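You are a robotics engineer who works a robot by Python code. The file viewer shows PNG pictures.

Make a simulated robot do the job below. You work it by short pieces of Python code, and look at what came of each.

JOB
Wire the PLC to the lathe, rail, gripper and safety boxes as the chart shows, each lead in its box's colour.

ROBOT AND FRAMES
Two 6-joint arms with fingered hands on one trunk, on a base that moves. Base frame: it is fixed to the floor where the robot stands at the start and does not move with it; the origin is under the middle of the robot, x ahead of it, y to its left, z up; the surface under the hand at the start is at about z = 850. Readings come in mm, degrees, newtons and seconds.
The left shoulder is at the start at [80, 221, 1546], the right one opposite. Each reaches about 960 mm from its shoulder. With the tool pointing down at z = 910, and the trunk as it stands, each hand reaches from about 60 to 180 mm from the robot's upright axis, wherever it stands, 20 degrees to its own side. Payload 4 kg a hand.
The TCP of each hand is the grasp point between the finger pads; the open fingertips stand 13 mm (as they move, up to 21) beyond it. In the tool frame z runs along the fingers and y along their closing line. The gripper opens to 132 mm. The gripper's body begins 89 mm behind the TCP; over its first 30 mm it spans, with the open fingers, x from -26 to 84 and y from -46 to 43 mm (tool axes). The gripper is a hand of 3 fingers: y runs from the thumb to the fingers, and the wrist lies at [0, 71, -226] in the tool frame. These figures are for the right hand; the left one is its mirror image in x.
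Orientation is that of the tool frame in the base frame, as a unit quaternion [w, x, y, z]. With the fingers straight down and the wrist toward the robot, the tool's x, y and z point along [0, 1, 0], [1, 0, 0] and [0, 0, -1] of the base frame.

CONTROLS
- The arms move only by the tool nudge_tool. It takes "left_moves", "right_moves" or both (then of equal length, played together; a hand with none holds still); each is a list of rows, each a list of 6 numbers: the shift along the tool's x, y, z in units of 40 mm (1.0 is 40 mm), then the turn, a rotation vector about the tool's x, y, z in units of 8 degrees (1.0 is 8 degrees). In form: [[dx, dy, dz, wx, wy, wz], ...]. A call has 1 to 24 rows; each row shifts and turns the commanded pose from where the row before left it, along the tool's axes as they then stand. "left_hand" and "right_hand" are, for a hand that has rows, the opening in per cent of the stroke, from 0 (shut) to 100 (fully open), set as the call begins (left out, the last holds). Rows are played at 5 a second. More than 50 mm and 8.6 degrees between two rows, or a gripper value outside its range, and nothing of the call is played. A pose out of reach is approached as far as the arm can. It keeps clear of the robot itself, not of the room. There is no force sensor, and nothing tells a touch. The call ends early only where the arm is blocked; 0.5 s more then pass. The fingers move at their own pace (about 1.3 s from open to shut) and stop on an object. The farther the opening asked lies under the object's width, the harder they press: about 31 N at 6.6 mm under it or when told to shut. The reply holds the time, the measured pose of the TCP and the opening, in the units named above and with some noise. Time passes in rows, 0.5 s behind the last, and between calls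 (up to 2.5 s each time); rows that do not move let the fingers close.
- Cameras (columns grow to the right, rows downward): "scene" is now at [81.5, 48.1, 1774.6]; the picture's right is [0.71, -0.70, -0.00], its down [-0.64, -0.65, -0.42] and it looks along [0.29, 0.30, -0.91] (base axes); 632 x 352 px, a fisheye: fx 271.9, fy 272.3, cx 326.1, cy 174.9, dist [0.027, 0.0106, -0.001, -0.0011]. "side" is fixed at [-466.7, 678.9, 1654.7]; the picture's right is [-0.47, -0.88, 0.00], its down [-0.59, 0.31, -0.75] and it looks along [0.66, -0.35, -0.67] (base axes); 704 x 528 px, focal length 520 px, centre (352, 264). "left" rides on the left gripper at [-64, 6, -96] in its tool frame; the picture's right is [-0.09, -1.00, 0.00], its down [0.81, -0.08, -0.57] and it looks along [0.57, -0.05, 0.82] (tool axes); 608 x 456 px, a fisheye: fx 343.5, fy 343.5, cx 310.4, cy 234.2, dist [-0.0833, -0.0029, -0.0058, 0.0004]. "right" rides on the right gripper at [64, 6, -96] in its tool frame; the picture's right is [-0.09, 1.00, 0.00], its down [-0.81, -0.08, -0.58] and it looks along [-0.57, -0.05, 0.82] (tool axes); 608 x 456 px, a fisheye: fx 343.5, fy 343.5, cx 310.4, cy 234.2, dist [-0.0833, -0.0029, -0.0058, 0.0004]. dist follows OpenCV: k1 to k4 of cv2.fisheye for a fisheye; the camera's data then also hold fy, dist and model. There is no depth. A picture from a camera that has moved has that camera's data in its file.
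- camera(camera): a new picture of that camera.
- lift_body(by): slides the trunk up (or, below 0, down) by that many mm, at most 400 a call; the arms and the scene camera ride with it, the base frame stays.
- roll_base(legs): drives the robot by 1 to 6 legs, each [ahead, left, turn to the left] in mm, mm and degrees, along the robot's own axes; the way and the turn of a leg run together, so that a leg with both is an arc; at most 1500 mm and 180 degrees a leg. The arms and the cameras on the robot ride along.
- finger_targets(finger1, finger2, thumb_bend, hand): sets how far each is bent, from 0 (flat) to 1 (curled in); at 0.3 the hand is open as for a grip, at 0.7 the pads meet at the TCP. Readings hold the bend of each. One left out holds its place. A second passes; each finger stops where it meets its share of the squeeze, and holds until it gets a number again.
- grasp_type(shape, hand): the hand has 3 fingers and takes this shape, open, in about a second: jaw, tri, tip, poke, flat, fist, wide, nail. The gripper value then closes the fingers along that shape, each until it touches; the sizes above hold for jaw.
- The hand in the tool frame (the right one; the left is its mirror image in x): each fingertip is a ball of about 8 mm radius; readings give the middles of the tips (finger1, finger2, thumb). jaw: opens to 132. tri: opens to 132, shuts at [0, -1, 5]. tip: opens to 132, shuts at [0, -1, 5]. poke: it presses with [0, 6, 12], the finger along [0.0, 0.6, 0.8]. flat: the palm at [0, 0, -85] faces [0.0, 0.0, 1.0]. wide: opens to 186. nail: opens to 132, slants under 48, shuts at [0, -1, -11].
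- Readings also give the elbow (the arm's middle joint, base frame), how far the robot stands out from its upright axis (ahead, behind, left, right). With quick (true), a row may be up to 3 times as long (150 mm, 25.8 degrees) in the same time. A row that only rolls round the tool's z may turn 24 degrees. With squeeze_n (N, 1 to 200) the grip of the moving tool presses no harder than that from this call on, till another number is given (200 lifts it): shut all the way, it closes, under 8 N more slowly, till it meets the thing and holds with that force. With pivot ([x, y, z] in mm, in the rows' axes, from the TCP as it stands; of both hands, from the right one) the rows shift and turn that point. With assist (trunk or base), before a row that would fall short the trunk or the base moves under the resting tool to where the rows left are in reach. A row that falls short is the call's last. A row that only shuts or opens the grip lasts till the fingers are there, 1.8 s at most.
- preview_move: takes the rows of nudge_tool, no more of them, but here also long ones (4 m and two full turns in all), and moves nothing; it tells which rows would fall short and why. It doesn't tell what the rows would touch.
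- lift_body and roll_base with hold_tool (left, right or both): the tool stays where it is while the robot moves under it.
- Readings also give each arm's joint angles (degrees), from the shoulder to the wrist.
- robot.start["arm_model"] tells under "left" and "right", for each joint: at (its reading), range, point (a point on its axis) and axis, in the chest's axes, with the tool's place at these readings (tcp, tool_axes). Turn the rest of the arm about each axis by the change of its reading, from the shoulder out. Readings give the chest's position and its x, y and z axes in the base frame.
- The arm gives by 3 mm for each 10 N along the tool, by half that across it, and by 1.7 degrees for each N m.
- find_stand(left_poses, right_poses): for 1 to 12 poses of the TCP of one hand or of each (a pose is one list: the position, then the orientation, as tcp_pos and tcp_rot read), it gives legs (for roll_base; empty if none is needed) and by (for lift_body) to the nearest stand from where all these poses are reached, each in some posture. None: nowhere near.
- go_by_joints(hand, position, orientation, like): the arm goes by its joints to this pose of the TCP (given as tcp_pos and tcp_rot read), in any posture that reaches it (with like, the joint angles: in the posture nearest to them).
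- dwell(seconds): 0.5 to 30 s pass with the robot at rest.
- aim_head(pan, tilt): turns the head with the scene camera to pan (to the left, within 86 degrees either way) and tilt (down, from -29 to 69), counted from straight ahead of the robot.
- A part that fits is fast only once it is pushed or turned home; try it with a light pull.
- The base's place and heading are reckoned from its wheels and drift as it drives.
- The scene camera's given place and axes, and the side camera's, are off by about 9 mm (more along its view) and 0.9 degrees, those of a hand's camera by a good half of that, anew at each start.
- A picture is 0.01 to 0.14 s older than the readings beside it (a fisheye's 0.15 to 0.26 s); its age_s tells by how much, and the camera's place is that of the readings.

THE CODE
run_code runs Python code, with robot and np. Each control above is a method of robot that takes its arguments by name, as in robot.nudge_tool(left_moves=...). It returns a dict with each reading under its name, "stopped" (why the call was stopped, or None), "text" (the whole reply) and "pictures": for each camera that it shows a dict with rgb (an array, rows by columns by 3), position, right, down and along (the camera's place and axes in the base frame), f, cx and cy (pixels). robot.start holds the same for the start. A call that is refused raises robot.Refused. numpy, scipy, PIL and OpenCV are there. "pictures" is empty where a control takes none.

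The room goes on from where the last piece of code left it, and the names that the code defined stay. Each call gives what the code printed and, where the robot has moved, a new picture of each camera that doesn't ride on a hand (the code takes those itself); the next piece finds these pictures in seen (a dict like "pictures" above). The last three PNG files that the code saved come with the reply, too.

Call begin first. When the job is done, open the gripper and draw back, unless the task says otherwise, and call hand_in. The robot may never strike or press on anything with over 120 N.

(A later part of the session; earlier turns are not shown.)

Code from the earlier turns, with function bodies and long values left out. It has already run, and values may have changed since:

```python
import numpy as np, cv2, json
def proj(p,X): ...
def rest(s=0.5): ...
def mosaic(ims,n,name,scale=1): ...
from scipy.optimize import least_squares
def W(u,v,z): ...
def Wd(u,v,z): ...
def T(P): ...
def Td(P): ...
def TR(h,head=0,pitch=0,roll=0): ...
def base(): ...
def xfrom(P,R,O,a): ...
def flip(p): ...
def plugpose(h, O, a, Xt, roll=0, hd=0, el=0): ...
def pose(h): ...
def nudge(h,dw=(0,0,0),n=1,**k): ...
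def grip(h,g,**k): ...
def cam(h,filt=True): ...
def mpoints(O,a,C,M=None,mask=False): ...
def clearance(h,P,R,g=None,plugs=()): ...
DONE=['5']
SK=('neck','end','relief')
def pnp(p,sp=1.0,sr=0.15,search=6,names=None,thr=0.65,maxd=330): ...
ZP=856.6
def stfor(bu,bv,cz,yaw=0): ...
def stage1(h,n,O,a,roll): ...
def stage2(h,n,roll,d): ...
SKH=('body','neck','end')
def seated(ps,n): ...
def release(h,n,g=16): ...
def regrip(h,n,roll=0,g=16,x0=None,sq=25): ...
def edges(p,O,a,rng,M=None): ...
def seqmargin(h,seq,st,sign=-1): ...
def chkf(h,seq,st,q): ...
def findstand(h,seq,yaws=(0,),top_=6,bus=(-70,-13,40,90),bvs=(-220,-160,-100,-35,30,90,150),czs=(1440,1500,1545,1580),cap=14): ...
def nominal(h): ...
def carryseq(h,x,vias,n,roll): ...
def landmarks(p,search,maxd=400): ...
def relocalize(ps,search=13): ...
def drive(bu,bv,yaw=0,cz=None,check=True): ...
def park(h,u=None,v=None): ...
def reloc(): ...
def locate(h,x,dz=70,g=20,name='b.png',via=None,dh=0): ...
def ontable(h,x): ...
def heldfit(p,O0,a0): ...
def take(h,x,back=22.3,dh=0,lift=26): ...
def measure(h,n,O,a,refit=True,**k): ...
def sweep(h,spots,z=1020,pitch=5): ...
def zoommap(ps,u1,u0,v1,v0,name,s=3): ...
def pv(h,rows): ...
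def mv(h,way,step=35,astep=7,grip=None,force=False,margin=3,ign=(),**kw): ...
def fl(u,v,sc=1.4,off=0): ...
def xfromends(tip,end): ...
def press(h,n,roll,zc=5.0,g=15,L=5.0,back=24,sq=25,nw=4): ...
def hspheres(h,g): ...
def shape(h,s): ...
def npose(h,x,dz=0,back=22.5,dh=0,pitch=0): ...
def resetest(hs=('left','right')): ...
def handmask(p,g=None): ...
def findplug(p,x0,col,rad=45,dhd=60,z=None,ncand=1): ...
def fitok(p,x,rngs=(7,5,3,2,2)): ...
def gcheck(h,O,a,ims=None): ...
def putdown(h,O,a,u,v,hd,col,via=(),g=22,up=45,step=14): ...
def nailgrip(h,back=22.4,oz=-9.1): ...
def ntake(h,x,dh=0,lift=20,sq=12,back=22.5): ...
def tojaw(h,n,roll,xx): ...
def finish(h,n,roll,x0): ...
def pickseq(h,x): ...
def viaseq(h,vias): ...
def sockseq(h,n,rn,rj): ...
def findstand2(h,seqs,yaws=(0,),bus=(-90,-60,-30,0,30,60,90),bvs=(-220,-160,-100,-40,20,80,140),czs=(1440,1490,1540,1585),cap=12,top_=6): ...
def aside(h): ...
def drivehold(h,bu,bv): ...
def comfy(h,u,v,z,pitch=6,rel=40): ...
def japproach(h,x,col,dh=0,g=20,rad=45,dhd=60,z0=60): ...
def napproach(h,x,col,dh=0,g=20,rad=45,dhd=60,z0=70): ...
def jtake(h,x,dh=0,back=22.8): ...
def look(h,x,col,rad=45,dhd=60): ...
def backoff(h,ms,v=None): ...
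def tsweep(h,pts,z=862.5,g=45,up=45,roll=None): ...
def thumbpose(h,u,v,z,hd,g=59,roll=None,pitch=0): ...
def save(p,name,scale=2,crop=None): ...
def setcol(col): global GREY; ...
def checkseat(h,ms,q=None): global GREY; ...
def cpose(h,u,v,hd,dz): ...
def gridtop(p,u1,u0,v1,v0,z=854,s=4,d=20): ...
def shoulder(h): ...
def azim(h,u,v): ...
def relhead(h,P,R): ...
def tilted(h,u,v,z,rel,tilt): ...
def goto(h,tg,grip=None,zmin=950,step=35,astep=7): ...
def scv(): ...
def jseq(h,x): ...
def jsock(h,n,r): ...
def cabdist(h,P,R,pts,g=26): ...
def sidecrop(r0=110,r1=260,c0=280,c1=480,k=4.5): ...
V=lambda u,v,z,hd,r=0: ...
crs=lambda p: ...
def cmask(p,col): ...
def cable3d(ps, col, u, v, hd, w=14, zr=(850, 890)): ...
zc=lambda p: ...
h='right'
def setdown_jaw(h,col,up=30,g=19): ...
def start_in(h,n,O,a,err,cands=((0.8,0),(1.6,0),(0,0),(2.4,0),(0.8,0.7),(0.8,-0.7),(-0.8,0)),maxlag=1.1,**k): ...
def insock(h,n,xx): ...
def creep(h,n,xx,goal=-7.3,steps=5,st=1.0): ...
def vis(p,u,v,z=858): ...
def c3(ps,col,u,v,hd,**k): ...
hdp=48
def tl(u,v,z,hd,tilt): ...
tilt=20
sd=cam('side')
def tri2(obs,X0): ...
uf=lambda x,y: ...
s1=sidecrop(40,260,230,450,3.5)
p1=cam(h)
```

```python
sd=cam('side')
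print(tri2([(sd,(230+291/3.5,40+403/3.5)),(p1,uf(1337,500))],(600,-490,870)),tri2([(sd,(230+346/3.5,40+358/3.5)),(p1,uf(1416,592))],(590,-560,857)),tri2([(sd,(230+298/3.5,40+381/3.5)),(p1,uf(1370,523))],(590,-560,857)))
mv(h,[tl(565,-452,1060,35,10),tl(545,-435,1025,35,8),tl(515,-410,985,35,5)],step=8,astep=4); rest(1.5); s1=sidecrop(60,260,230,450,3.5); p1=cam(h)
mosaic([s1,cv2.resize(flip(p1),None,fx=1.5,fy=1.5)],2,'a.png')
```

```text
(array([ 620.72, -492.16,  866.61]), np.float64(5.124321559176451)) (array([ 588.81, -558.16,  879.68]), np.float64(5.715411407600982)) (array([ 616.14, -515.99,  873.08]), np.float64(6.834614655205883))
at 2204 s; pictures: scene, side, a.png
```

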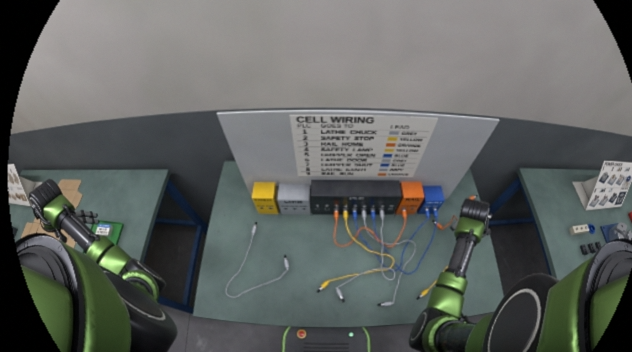

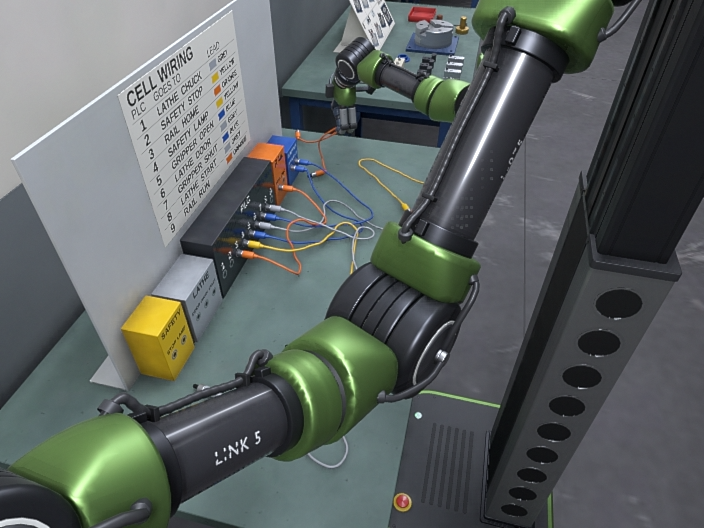

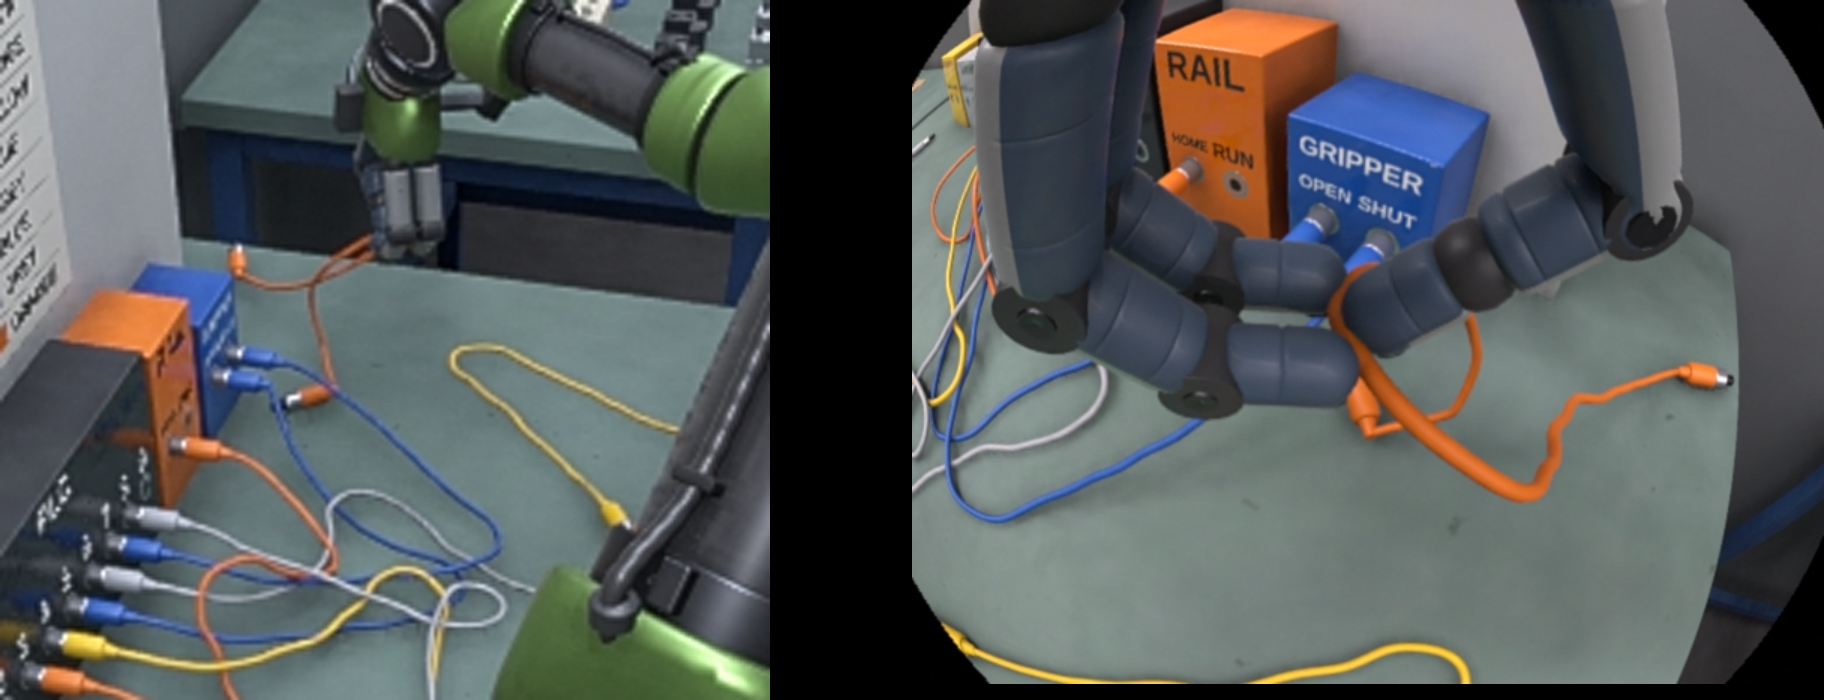

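```python
mv(h,[tl(450,-450,960,35,3),tl(380,-465,925,35,0),tl(335,-470,900,35,0)],step=8,astep=4); rest(1.5); s1=sidecrop(100,260,250,470,3.5); p1=cam(h); sc=cam('scene')
mosaic([s1,cv2.resize(flip(p1),None,fx=1.5,fy=1.5)],2,'a.png')
```

```text
Traceback (most recent call last):
  File "code264", line 1, in <module>
    mv(h,[tl(450,-450,960,35,3),tl(380,-465,925,35,0),tl(335,-470,900,35,0)],step=8,astep=4); rest(1.5); s1=sidecrop(100,260,250,470,3.5); p1=cam(h); sc=cam('scene')
    ~~^^^^^^^^^^^^^^^^^^^^^^^^^^^^^^^^^^^^^^^^^^^^^^^^^^^^^^^^^^^^^^^^^^^^^^^^^^^^^^^^^^^^^^
  File "code80", line 7, in mv
    if (m<0.5 or j>25) and not force: raise RuntimeError(f'path bad margin {m} jump {j} {q}')
                                      ^^^^^^^^^^^^^^^^^^^^^^^^^^^^^^^^^^^^^^^^^^^^^^^^^^^^^^^
RuntimeError: path bad margin -7.9 jump 357.4 [ 54.86  -9.85   0.    91.8    0.2  -41.76 179.92]
at 2204 s; pictures: none, as the robot has not moved
```

```python
mv(h,[tl(450,-450,960,22,3),tl(380,-465,925,10,0),tl(335,-470,900,5,0)],step=8,astep=4); rest(1.5); s1=sidecrop(100,260,250,470,3.5); p1=cam(h); sc=cam('scene')
mosaic([s1,cv2.resize(flip(p1),None,fx=1.5,fy=1.5)],2,'a.png')
```

```text
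at 2213 s; pictures: scene, side, a.png
```

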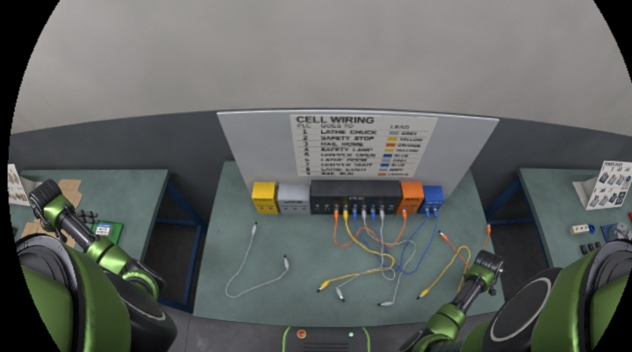

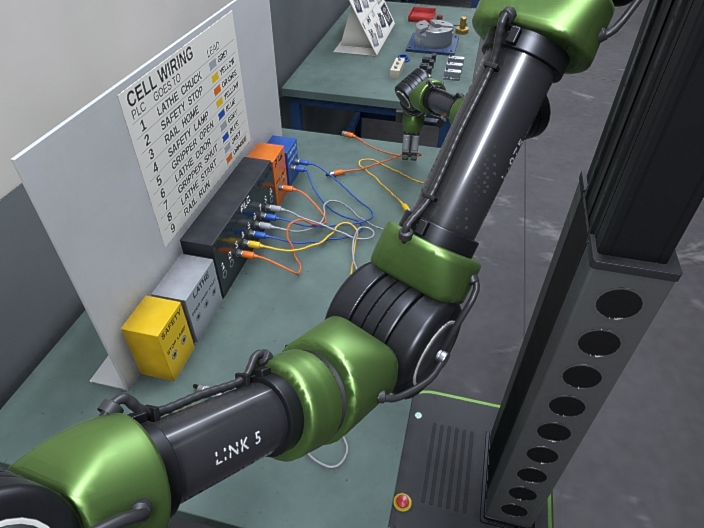

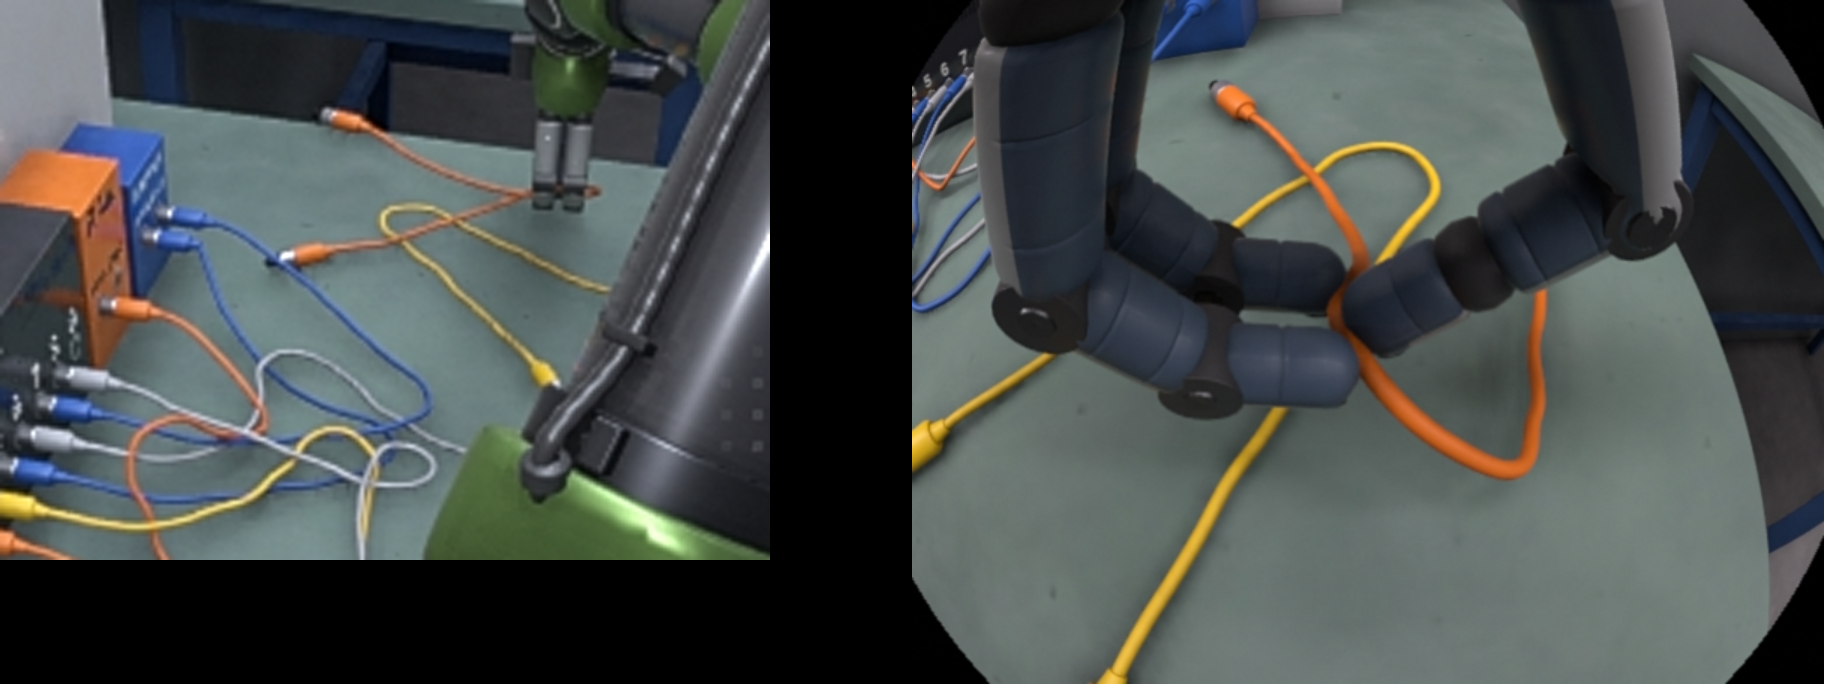

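```python
mv(h,[tl(305,-420,892,5,0)],step=6,astep=4); rest(2); s1=sidecrop(100,260,250,470,3.5); p1=cam(h); sc=cam('scene')
mosaic([s1,cv2.resize(flip(p1),None,fx=1.5,fy=1.5)],2,'a.png'); save(gridtop(sc,640,190,-250,-680,z=854,s=2,d=50),'b.png',1)
```

```text
at 2218 s; pictures: scene, side, a.png, b.png
```

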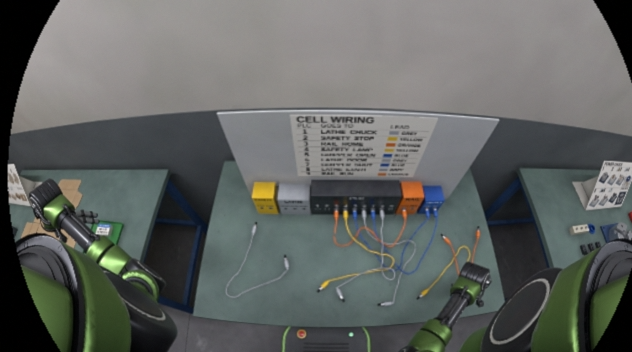

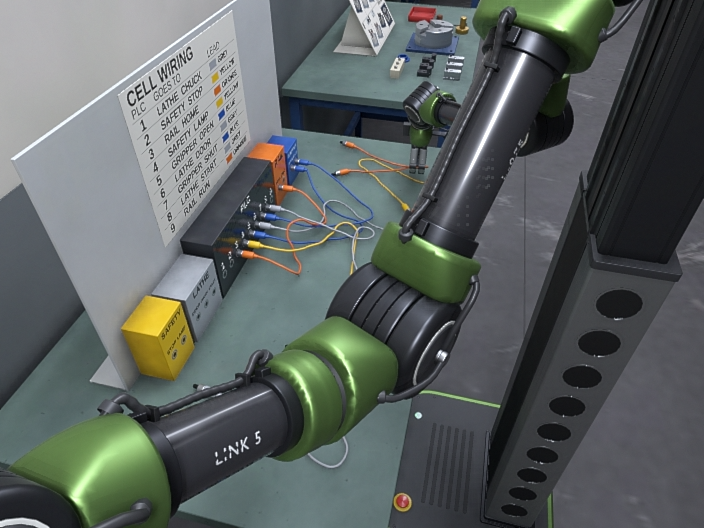

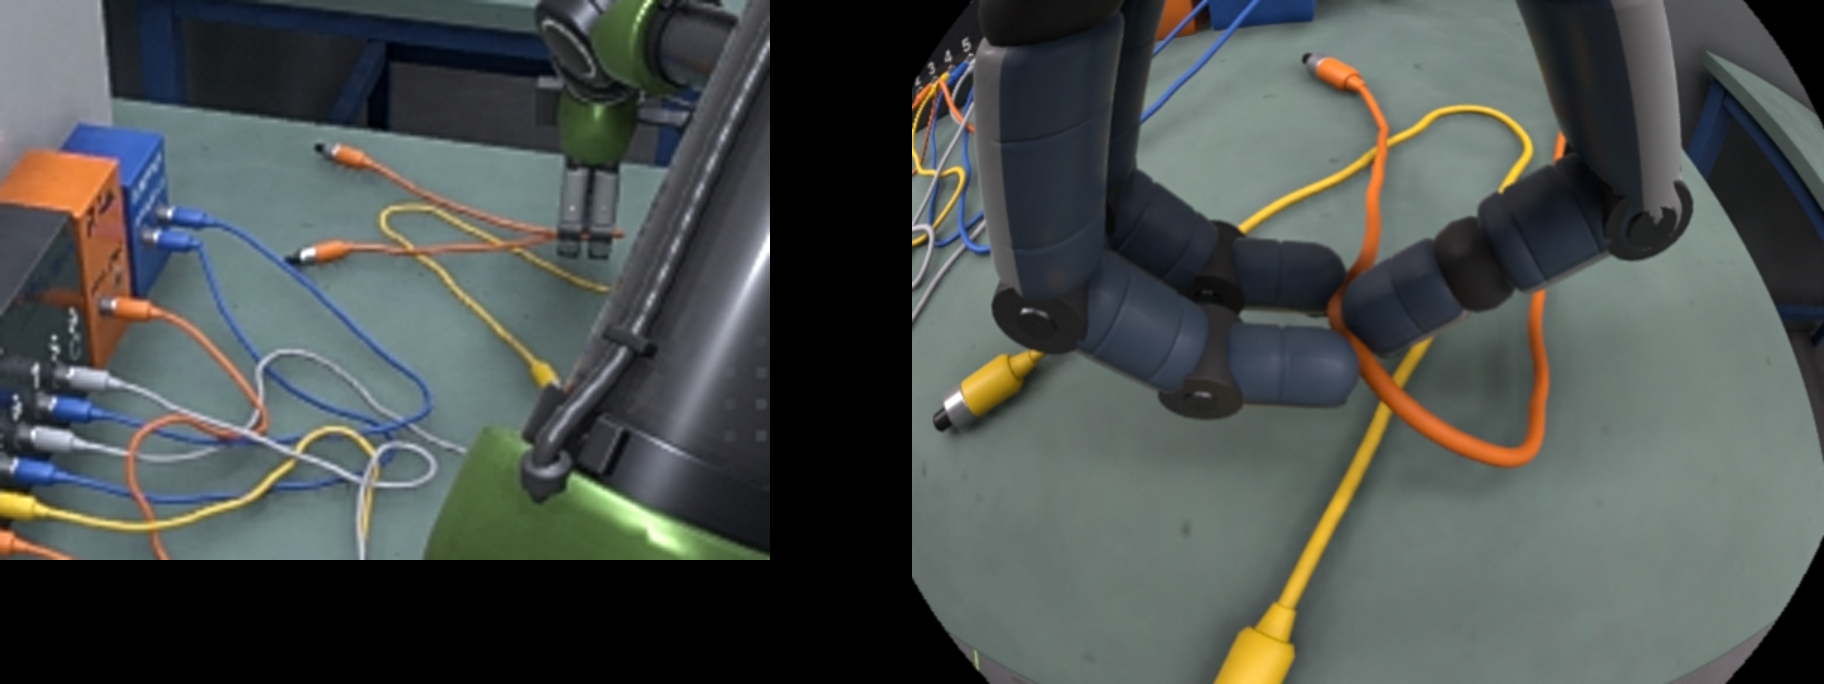

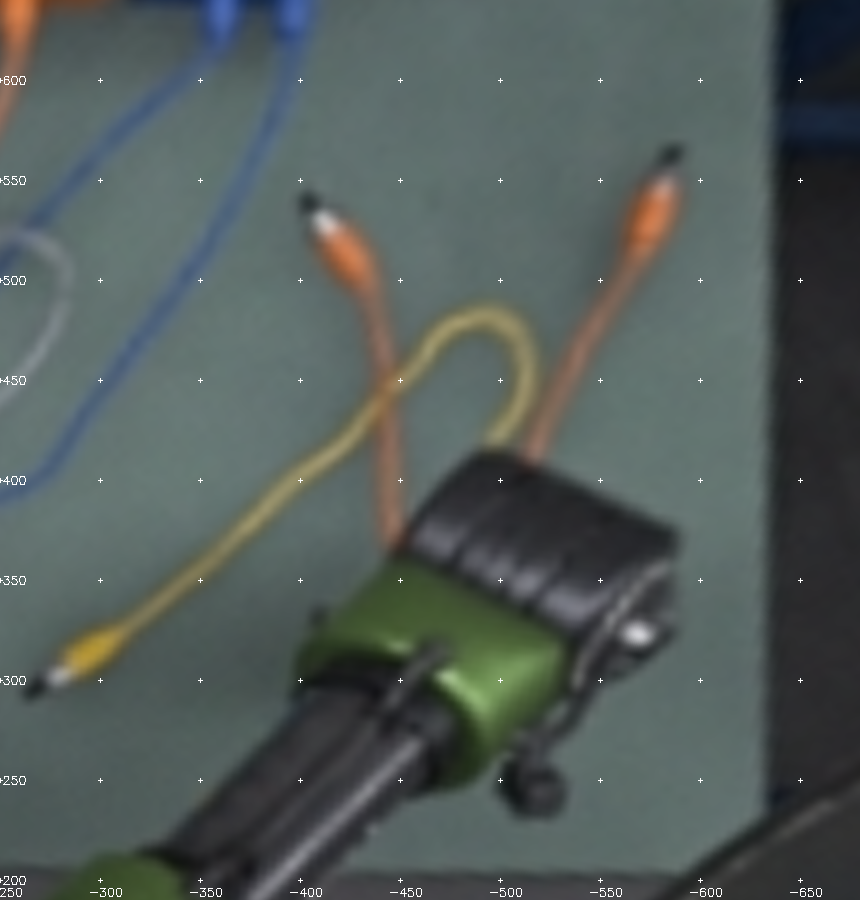

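```python
mv(h,[tl(305,-420,858,5,0)],step=5,astep=4,contact=True); grip(h,12); rest(1); nudge(h,(0,0,50),n=5,contact=True); rest(1); resetest([h]); p1=cam(h)
nudge(h,(40,0,50),n=3); shape(h,'jaw'); mv(h,(W(450,-470,1000),TR(h,-5,3)),grip=100); rest(1); p2=cam(h); p2['g']=132
mosaic([cv2.resize(flip(p),None,fx=1.5,fy=1.5) for p in(p1,p2)],2,'a.png')
```

```text
at 2229 s; pictures: scene, side, a.png
```

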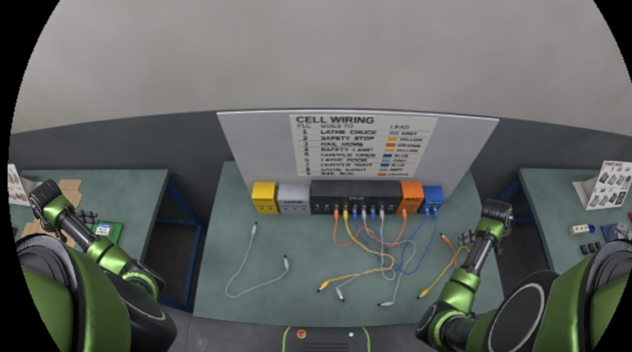

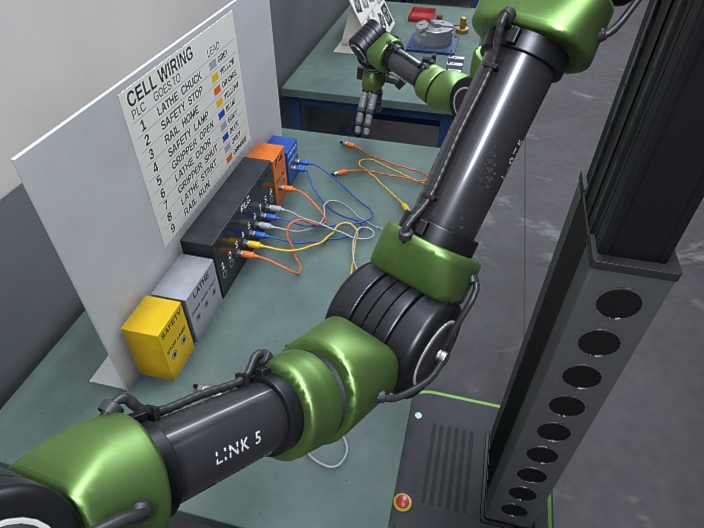

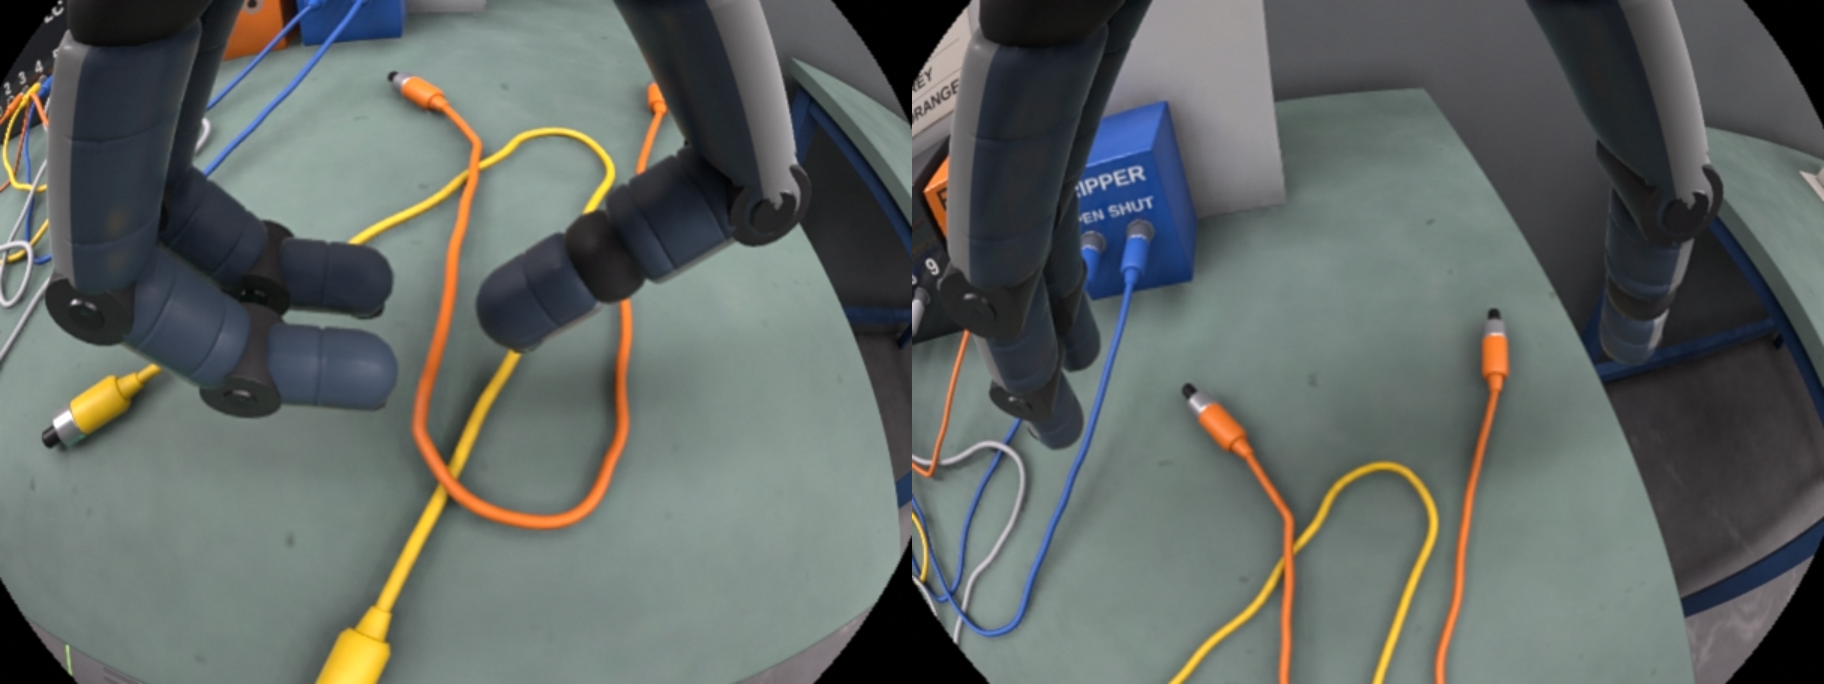

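```python
def front(p,v1,v0,z1,z0,s=10,U=633.2):
    J,I=np.mgrid[0:int((z1-z0)*s),0:int((v1-v0)*s)]; X=W(U,v1,z1)+I[...,None]/s*Wd(0,-1,0)+J[...,None]/s*np.array([0,0,-1.]); uv=proj(p,X).astype(np.float32)
    im=cv2.remap(np.asarray(p['rgb']).astype(np.uint8),uv[...,0],uv[...,1],cv2.INTER_CUBIC)
    for v in range(int(np.ceil(v0/5)*5),int(v1)+1,5):
        if v%10==0: cv2.putText(im,str(v),(int((v1-v)*s)-14,im.shape[0]-4),0,0.4,(255,255,255),1)
        for z in range(int(np.ceil(z0/5)*5),int(z1)+1,5): cv2.drawMarker(im,(int((v1-v)*s),int((z1-z)*s)),(255,255,255),cv2.MARKER_CROSS,4)
    for z in range(int(np.ceil(z0/10)*10),int(z1)+1,10): cv2.putText(im,str(z),(2,int((z1-z)*s)+4),0,0.4,(255,255,255),1)
    return im
pc=[]
for u,v,z,hd,pi in((560,-345,975,0,15),(565,-420,975,20,15),(590,-385,1000,0,5)):
    mv(h,(W(u,v,z),TR(h,hd,pi))); rest(); q,o,inf=pnp(cam(h),sp=3); print(list(o),inf); pc.append(q)
mosaic([front(q,-355,-410,980,930) for q in pc],3,'a.png'); mosaic([flip(q) for q in pc],3,'b.png')
```

```text
['RUN', 't8', 'tRUN', 'tOPEN', 'tSHUT', 'tGRIPPERa', 'tGRIPPERb'] {'d': array([-0.55, -0.17,  0.45]), 'r': array([-0.  , -0.03,  0.01]), 'rms': 0.1, 'sd': array([0.35, 0.24, 0.3 ])}
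['RUN', 'tRUN', 'tOPEN', 'tSHUT', 'tGRIPPERa', 'tGRIPPERb'] {'d': array([-0.67,  0.42, -0.29]), 'r': array([ 0.12,  0.  , -0.02]), 'rms': 0.07, 'sd': array([0.36, 0.66, 0.5 ])}
['9', 'RUN', 't9', 'tOPEN', 'tSHUT', 'tGRIPPERa', 'tGRIPPERb'] {'d': array([-0.19, -0.38, -0.14]), 'r': array([ 0.04, -0.04, -0.03]), 'rms': 0.19, 'sd': array([0.34, 0.31, 0.51])}
at 2234 s; pictures: scene, side, a.png, b.png
```

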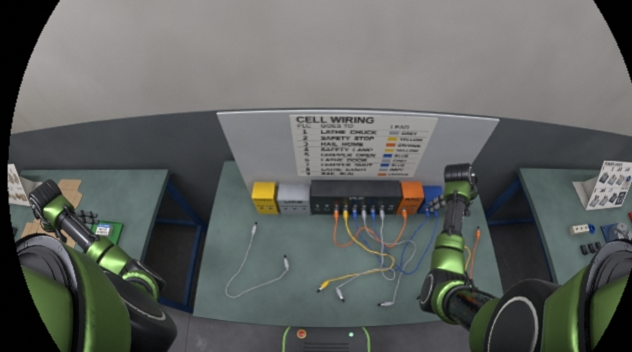

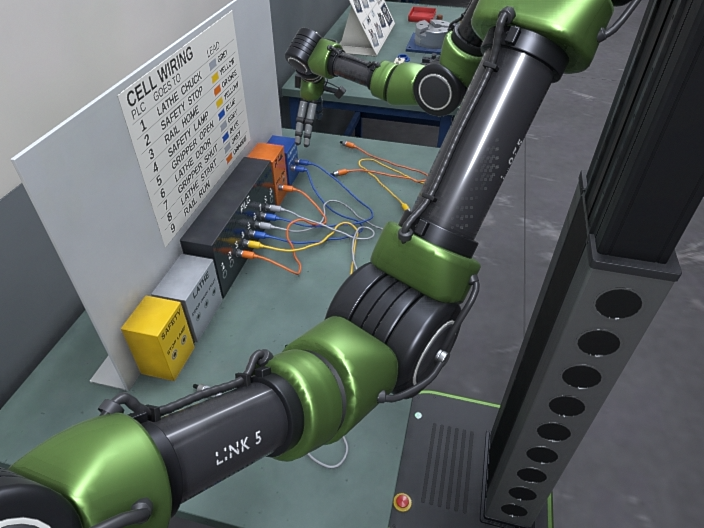

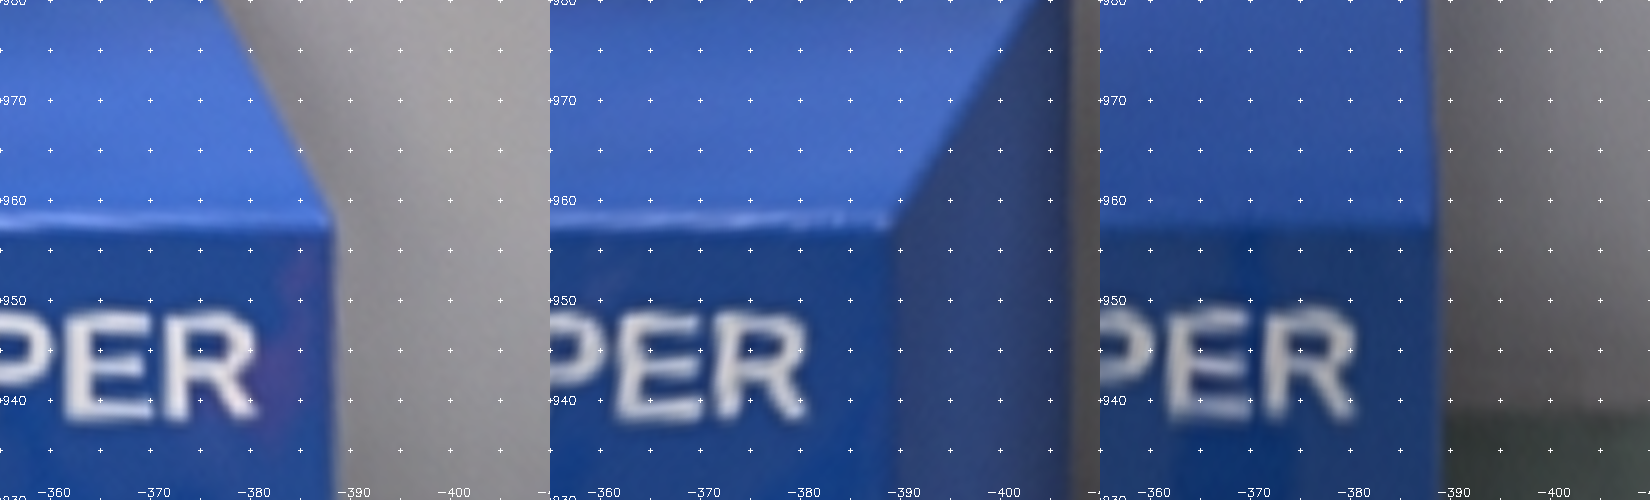

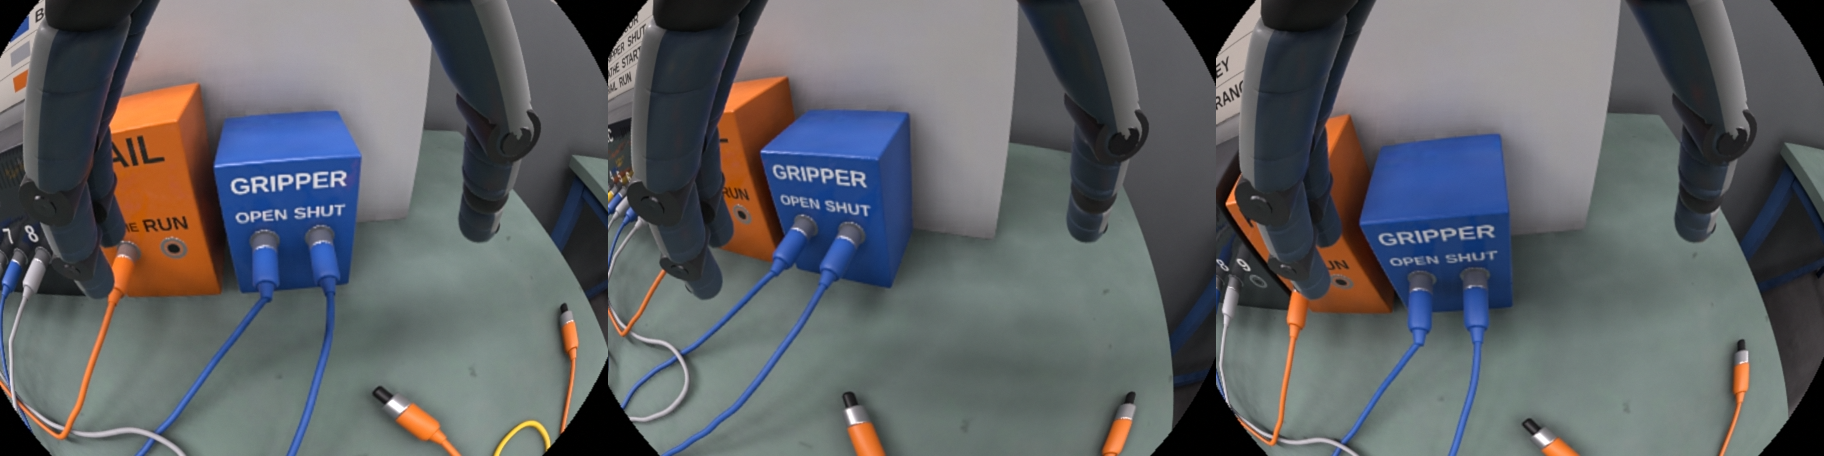

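```python
EDGE={'right':np.array([633.2,-388.5,957.9])}
def toolfit(p,O,a,sig=(0.01,50,50,50,0.03),rngs=(6,4,3,2,2),skip=None):
    skip=SKH if skip is None else skip; s=np.sign(a[0]); x0=np.r_[O,a[1:]]; x=x0.copy(); sig=np.array(sig,float)
    def pa(y): return p['P']+p['R']@y[:3],p['R']@np.array([s*np.sqrt(1-y[3]**2-y[4]**2),y[3],y[4]])
    for rng in rngs:
        q,nn,w,K=edges(p,*pa(x),rng); wk=w*np.array([k not in skip for k in K])
        def res(y):
            P,_,K2=mpoints(*pa(y),p['position'])
            return np.r_[((proj(p,P)-q)*nn).sum(1)*wk/0.5 if K2==K else np.zeros(len(K)),(y-x0)/sig]
        r=least_squares(res,x,loss='cauchy',f_scale=max(1,rng/2),x_scale=np.minimum(sig,[1,1,1,.02,.02])); x=r.x
    O2=x[:3]; a2=np.array([s*np.sqrt(1-x[3]**2-x[4]**2),x[3],x[4]]); return O2,a2,xfrom(p['P'],p['R'],O2,a2),float(np.sqrt(np.mean(r.fun[:-5]**2))*0.5)
def edgepose(h,O,a,gap,roll=25,over=29):
    P,R=plugpose(h,O,a,EDGE[h]+[over,0,0],roll,el=1); up=Td(-R[:,2]); up[0]=0; up/=np.linalg.norm(up); return P+Wd(*up)*(7+gap),R
print(SKH,SK)
xO1a=np.array([532,-405,ZP,33,0.]); On,an=nominal(h)
for cz in(1585,1550):
    b=base(); st=stfor(b[0]-5,b[1],cz,b[2])
    print(cz,seqmargin(h,jseq(h,xO1a)+[edgepose(h,On,an,12),edgepose(h,On,an,-5)],st)[0],seqmargin(h,[plugpose(h,On,an,[575,-330,965],22),plugpose(h,On,an,[570,-230,945],20)]+jsock(h,'9',18),st)[0])
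print(clearance(h,*edgepose(h,On,an,-4.5),12,DONE))
x,p=japproach(h,xO1a,'o',rad=30,dhd=30); O,a,ims=jtake(h,x,back=21.3); O,a,ok=gcheck(h,O,a,ims); mosaic(ims,5,'a.png')
```

```text
('body', 'neck', 'end') ('neck', 'end', 'relief')
1585 27.982244291641223 29.855562024107428
1550 25.46662511680873 24.3115365628598
{'box': np.float64(1.3900928498463827), 'board': np.float64(9.80498572215572), 'table': np.float64(98.47307634560786), 'plug': np.float64(52.639766294148615)}
look [ 532.95 -396.33  856.6    35.67    0.  ] score 1.57 e 0.20
 O [-21.58  -0.32   9.72] a [-1.    0.    0.05] e 0.26 cmd [ 514.65 -409.24  864.  ] read [ 515.19 -409.14  865.1 ]
{'body': 0.08, 'end': -0.12, 'front': -0.1, 'joint': -0.11, 'neck': -0.02, 'nose': -0.27, 'relief': -0.82, 'ring': 0.14, 'tip': 0.63}
held [-22.37  -1.86   9.76] [-0.99 -0.11  0.05] 0.41 12.7
lifted [-22.25  -1.81   9.75] [-0.99 -0.11  0.05] 0.59 12.6
  grip [-22.25  -1.81   9.75] [-0.99 -0.11  0.05] e 0.59 w 12.6 at [ 533.54 -397.26  880.61   29.29    0.09]
at 2244 s; pictures: scene, side, b.png, a.png
```

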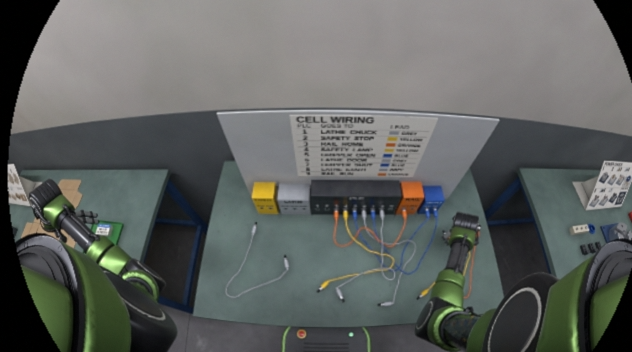

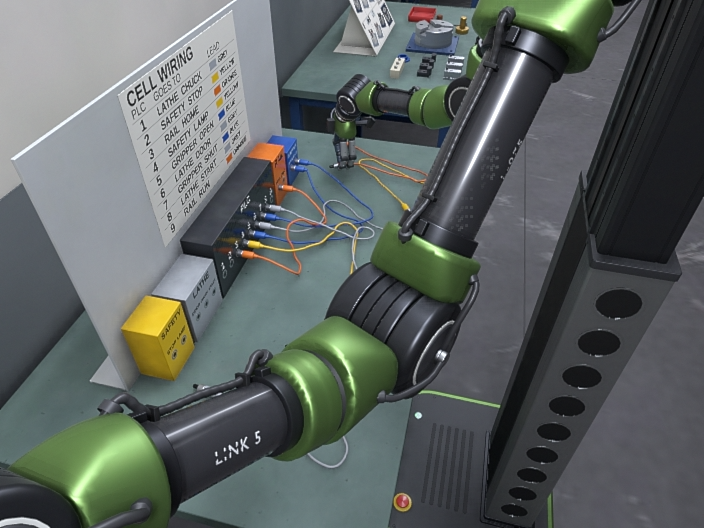

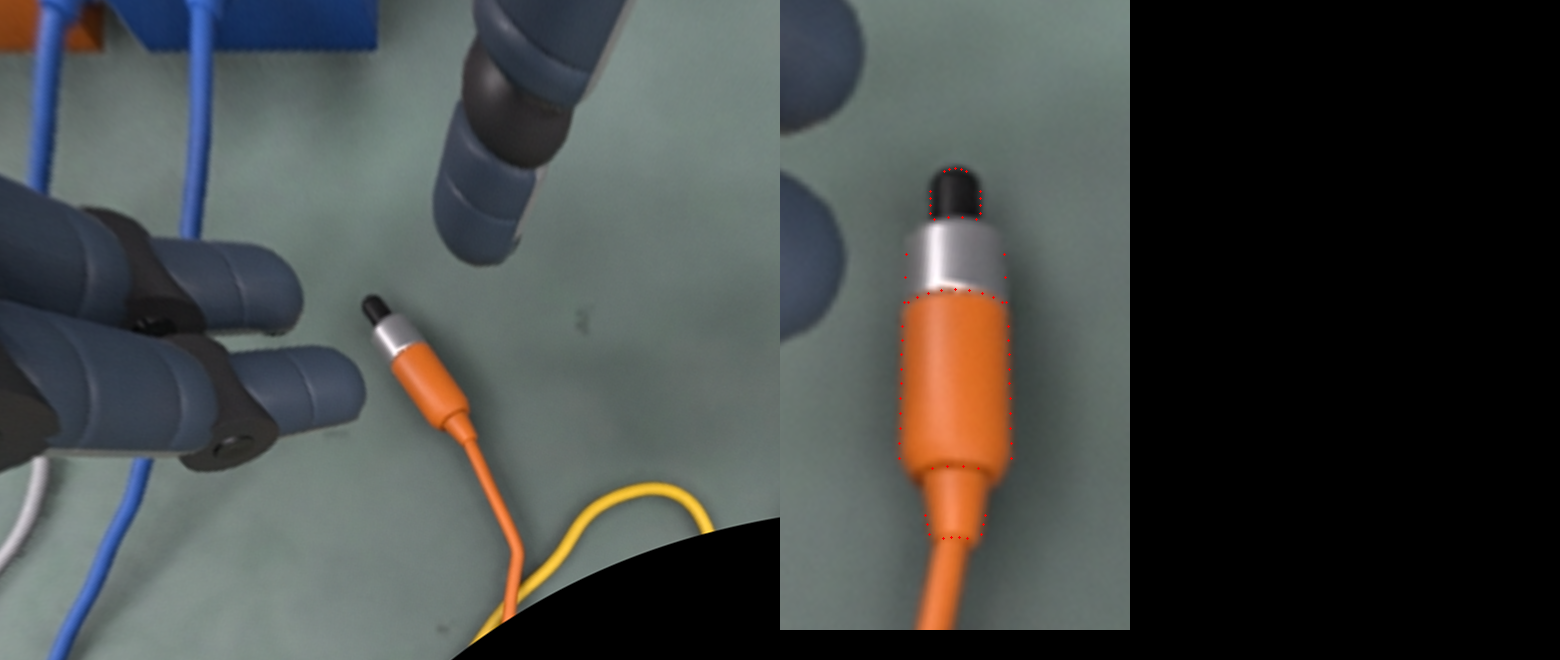

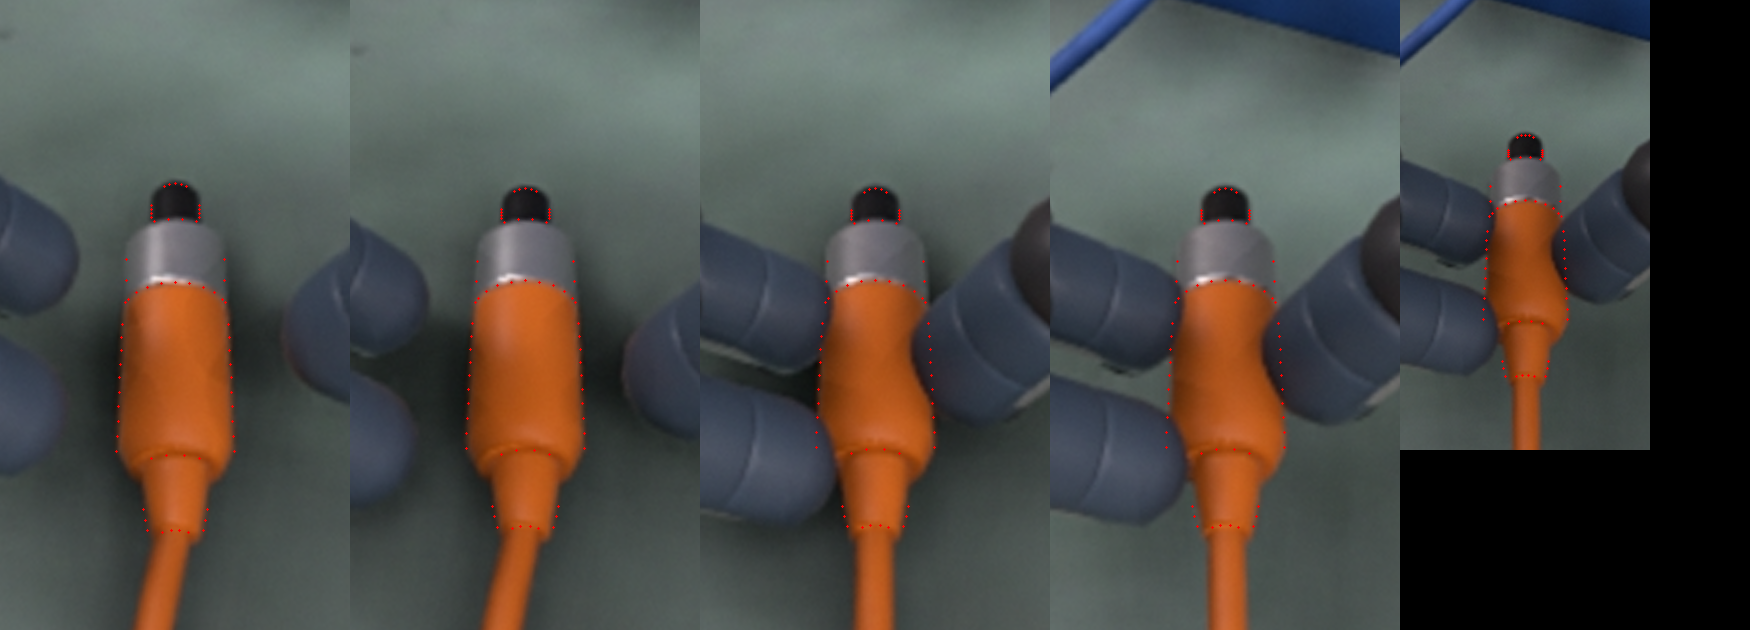

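```python
mv(h,[V(555,-395,930,20,5),V(595,-398,965,8,15)],step=10,astep=4); O,a,ok=gcheck(h,O,a); s1=sidecrop(100,260,250,470,3.5)
q,o,inf=pnp(cam(h),sp=3); print(list(o),inf); mosaic([s1,cv2.resize(flip(q),None,fx=1.5,fy=1.5)],2,'a.png')
```

```text
grip [-22.33  -1.72   9.78] [-0.99 -0.11  0.05] e 0.72 w 12.6 at [ 595.28 -398.49  965.3     7.71   -0.17]
['tGRIPPERb'] {'d': array([-0.37, -0.48, -0.74]), 'r': array([-0.,  0., -0.]), 'rms': 0.0, 'sd': array([0.51, 2.42, 1.92])}
at 2248 s; pictures: scene, side, a.png
```

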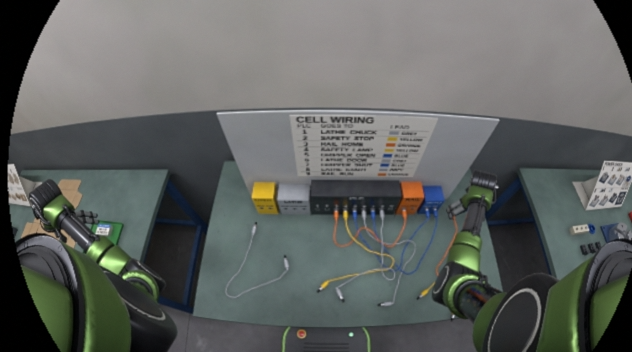

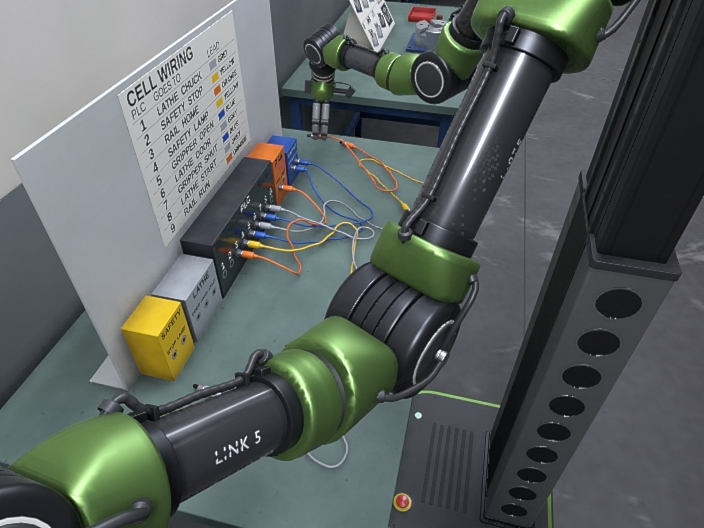

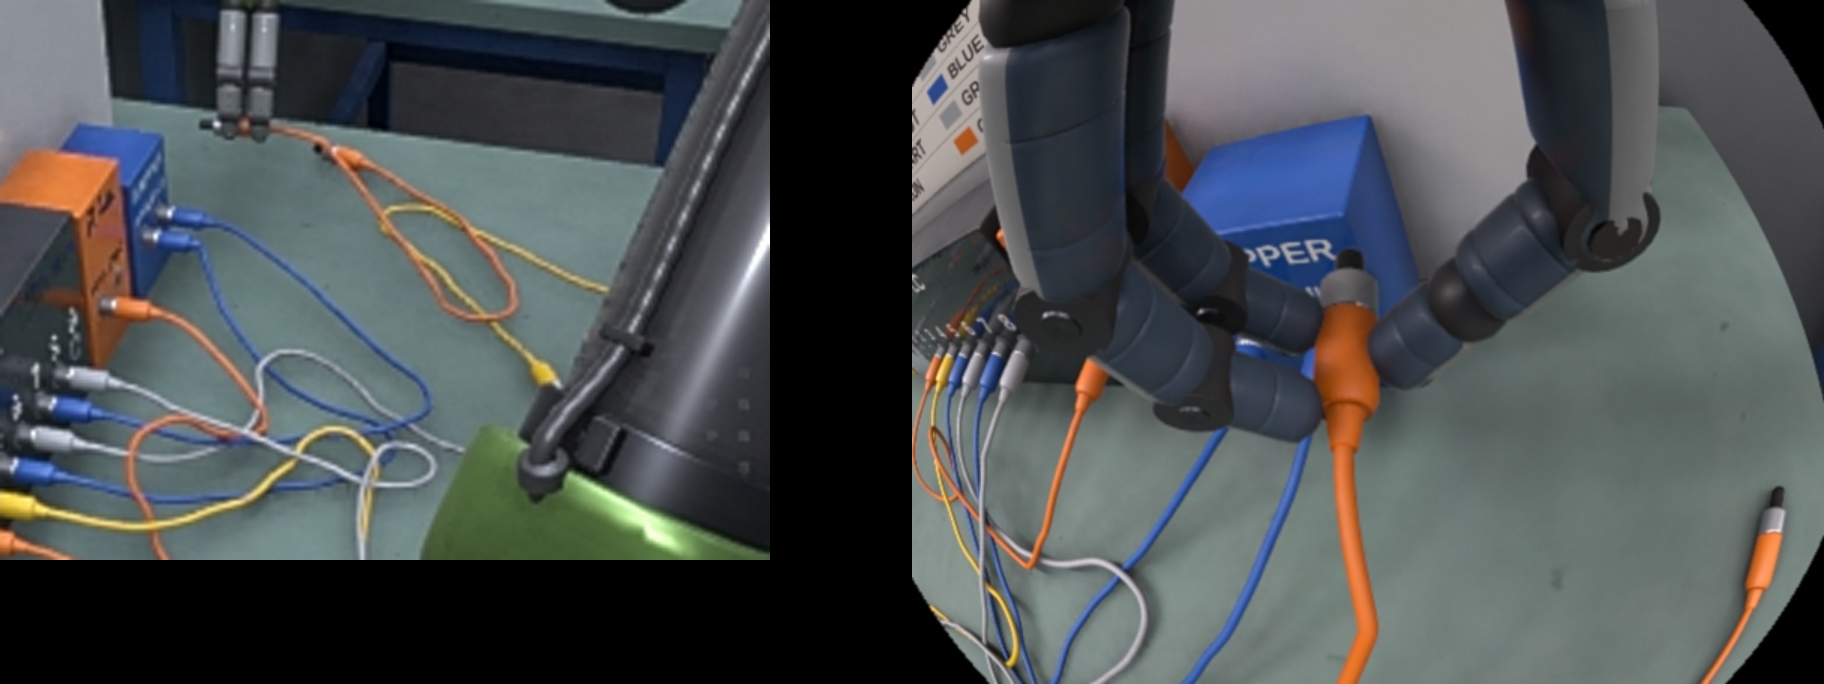

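```python
w0=edgepose(h,O,a,14); mv(h,[(w0[0]+Wd(-35,0,0),w0[1]),w0],step=10,astep=4); rest(); p0=cam(h)
mv(h,edgepose(h,O,a,4),step=4); rest(); p1=cam(h); print(toolfit(p1,O,a,sig=(50,50,0.01,50,0.01)))
def drawedge(p):
    im=np.asarray(p['rgb']).astype(np.uint8).copy(); im=cv2.resize(im,None,fx=4,fy=4,interpolation=cv2.INTER_CUBIC); E=EDGE[p['h']]+[0,-0.3,0.3]
    for X in [E+[t,0,0] for t in range(0,70,4)]+[E+[0,t,0] for t in range(0,80,4)]+[E+[0,0,-t] for t in range(0,60,4)]:
        uv=(proj(p,W(*X)[None])[0]+0.5)*4; cv2.circle(im,(int(uv[0]),int(uv[1])),2,(255,255,0),-1)
    return im[::-1,::-1][200:1300,750:1650].copy()
mosaic([drawedge(p0),drawedge(p1)],2,'a.png')
```

```text
(array([-22.21,  -2.12,   9.78]), array([-0.99, -0.11,  0.03]), array([ 662.87, -393.39,  967.22,   -0.14,    1.89]), 0.45709021512272857)
at 2253 s; pictures: scene, side, a.png
```

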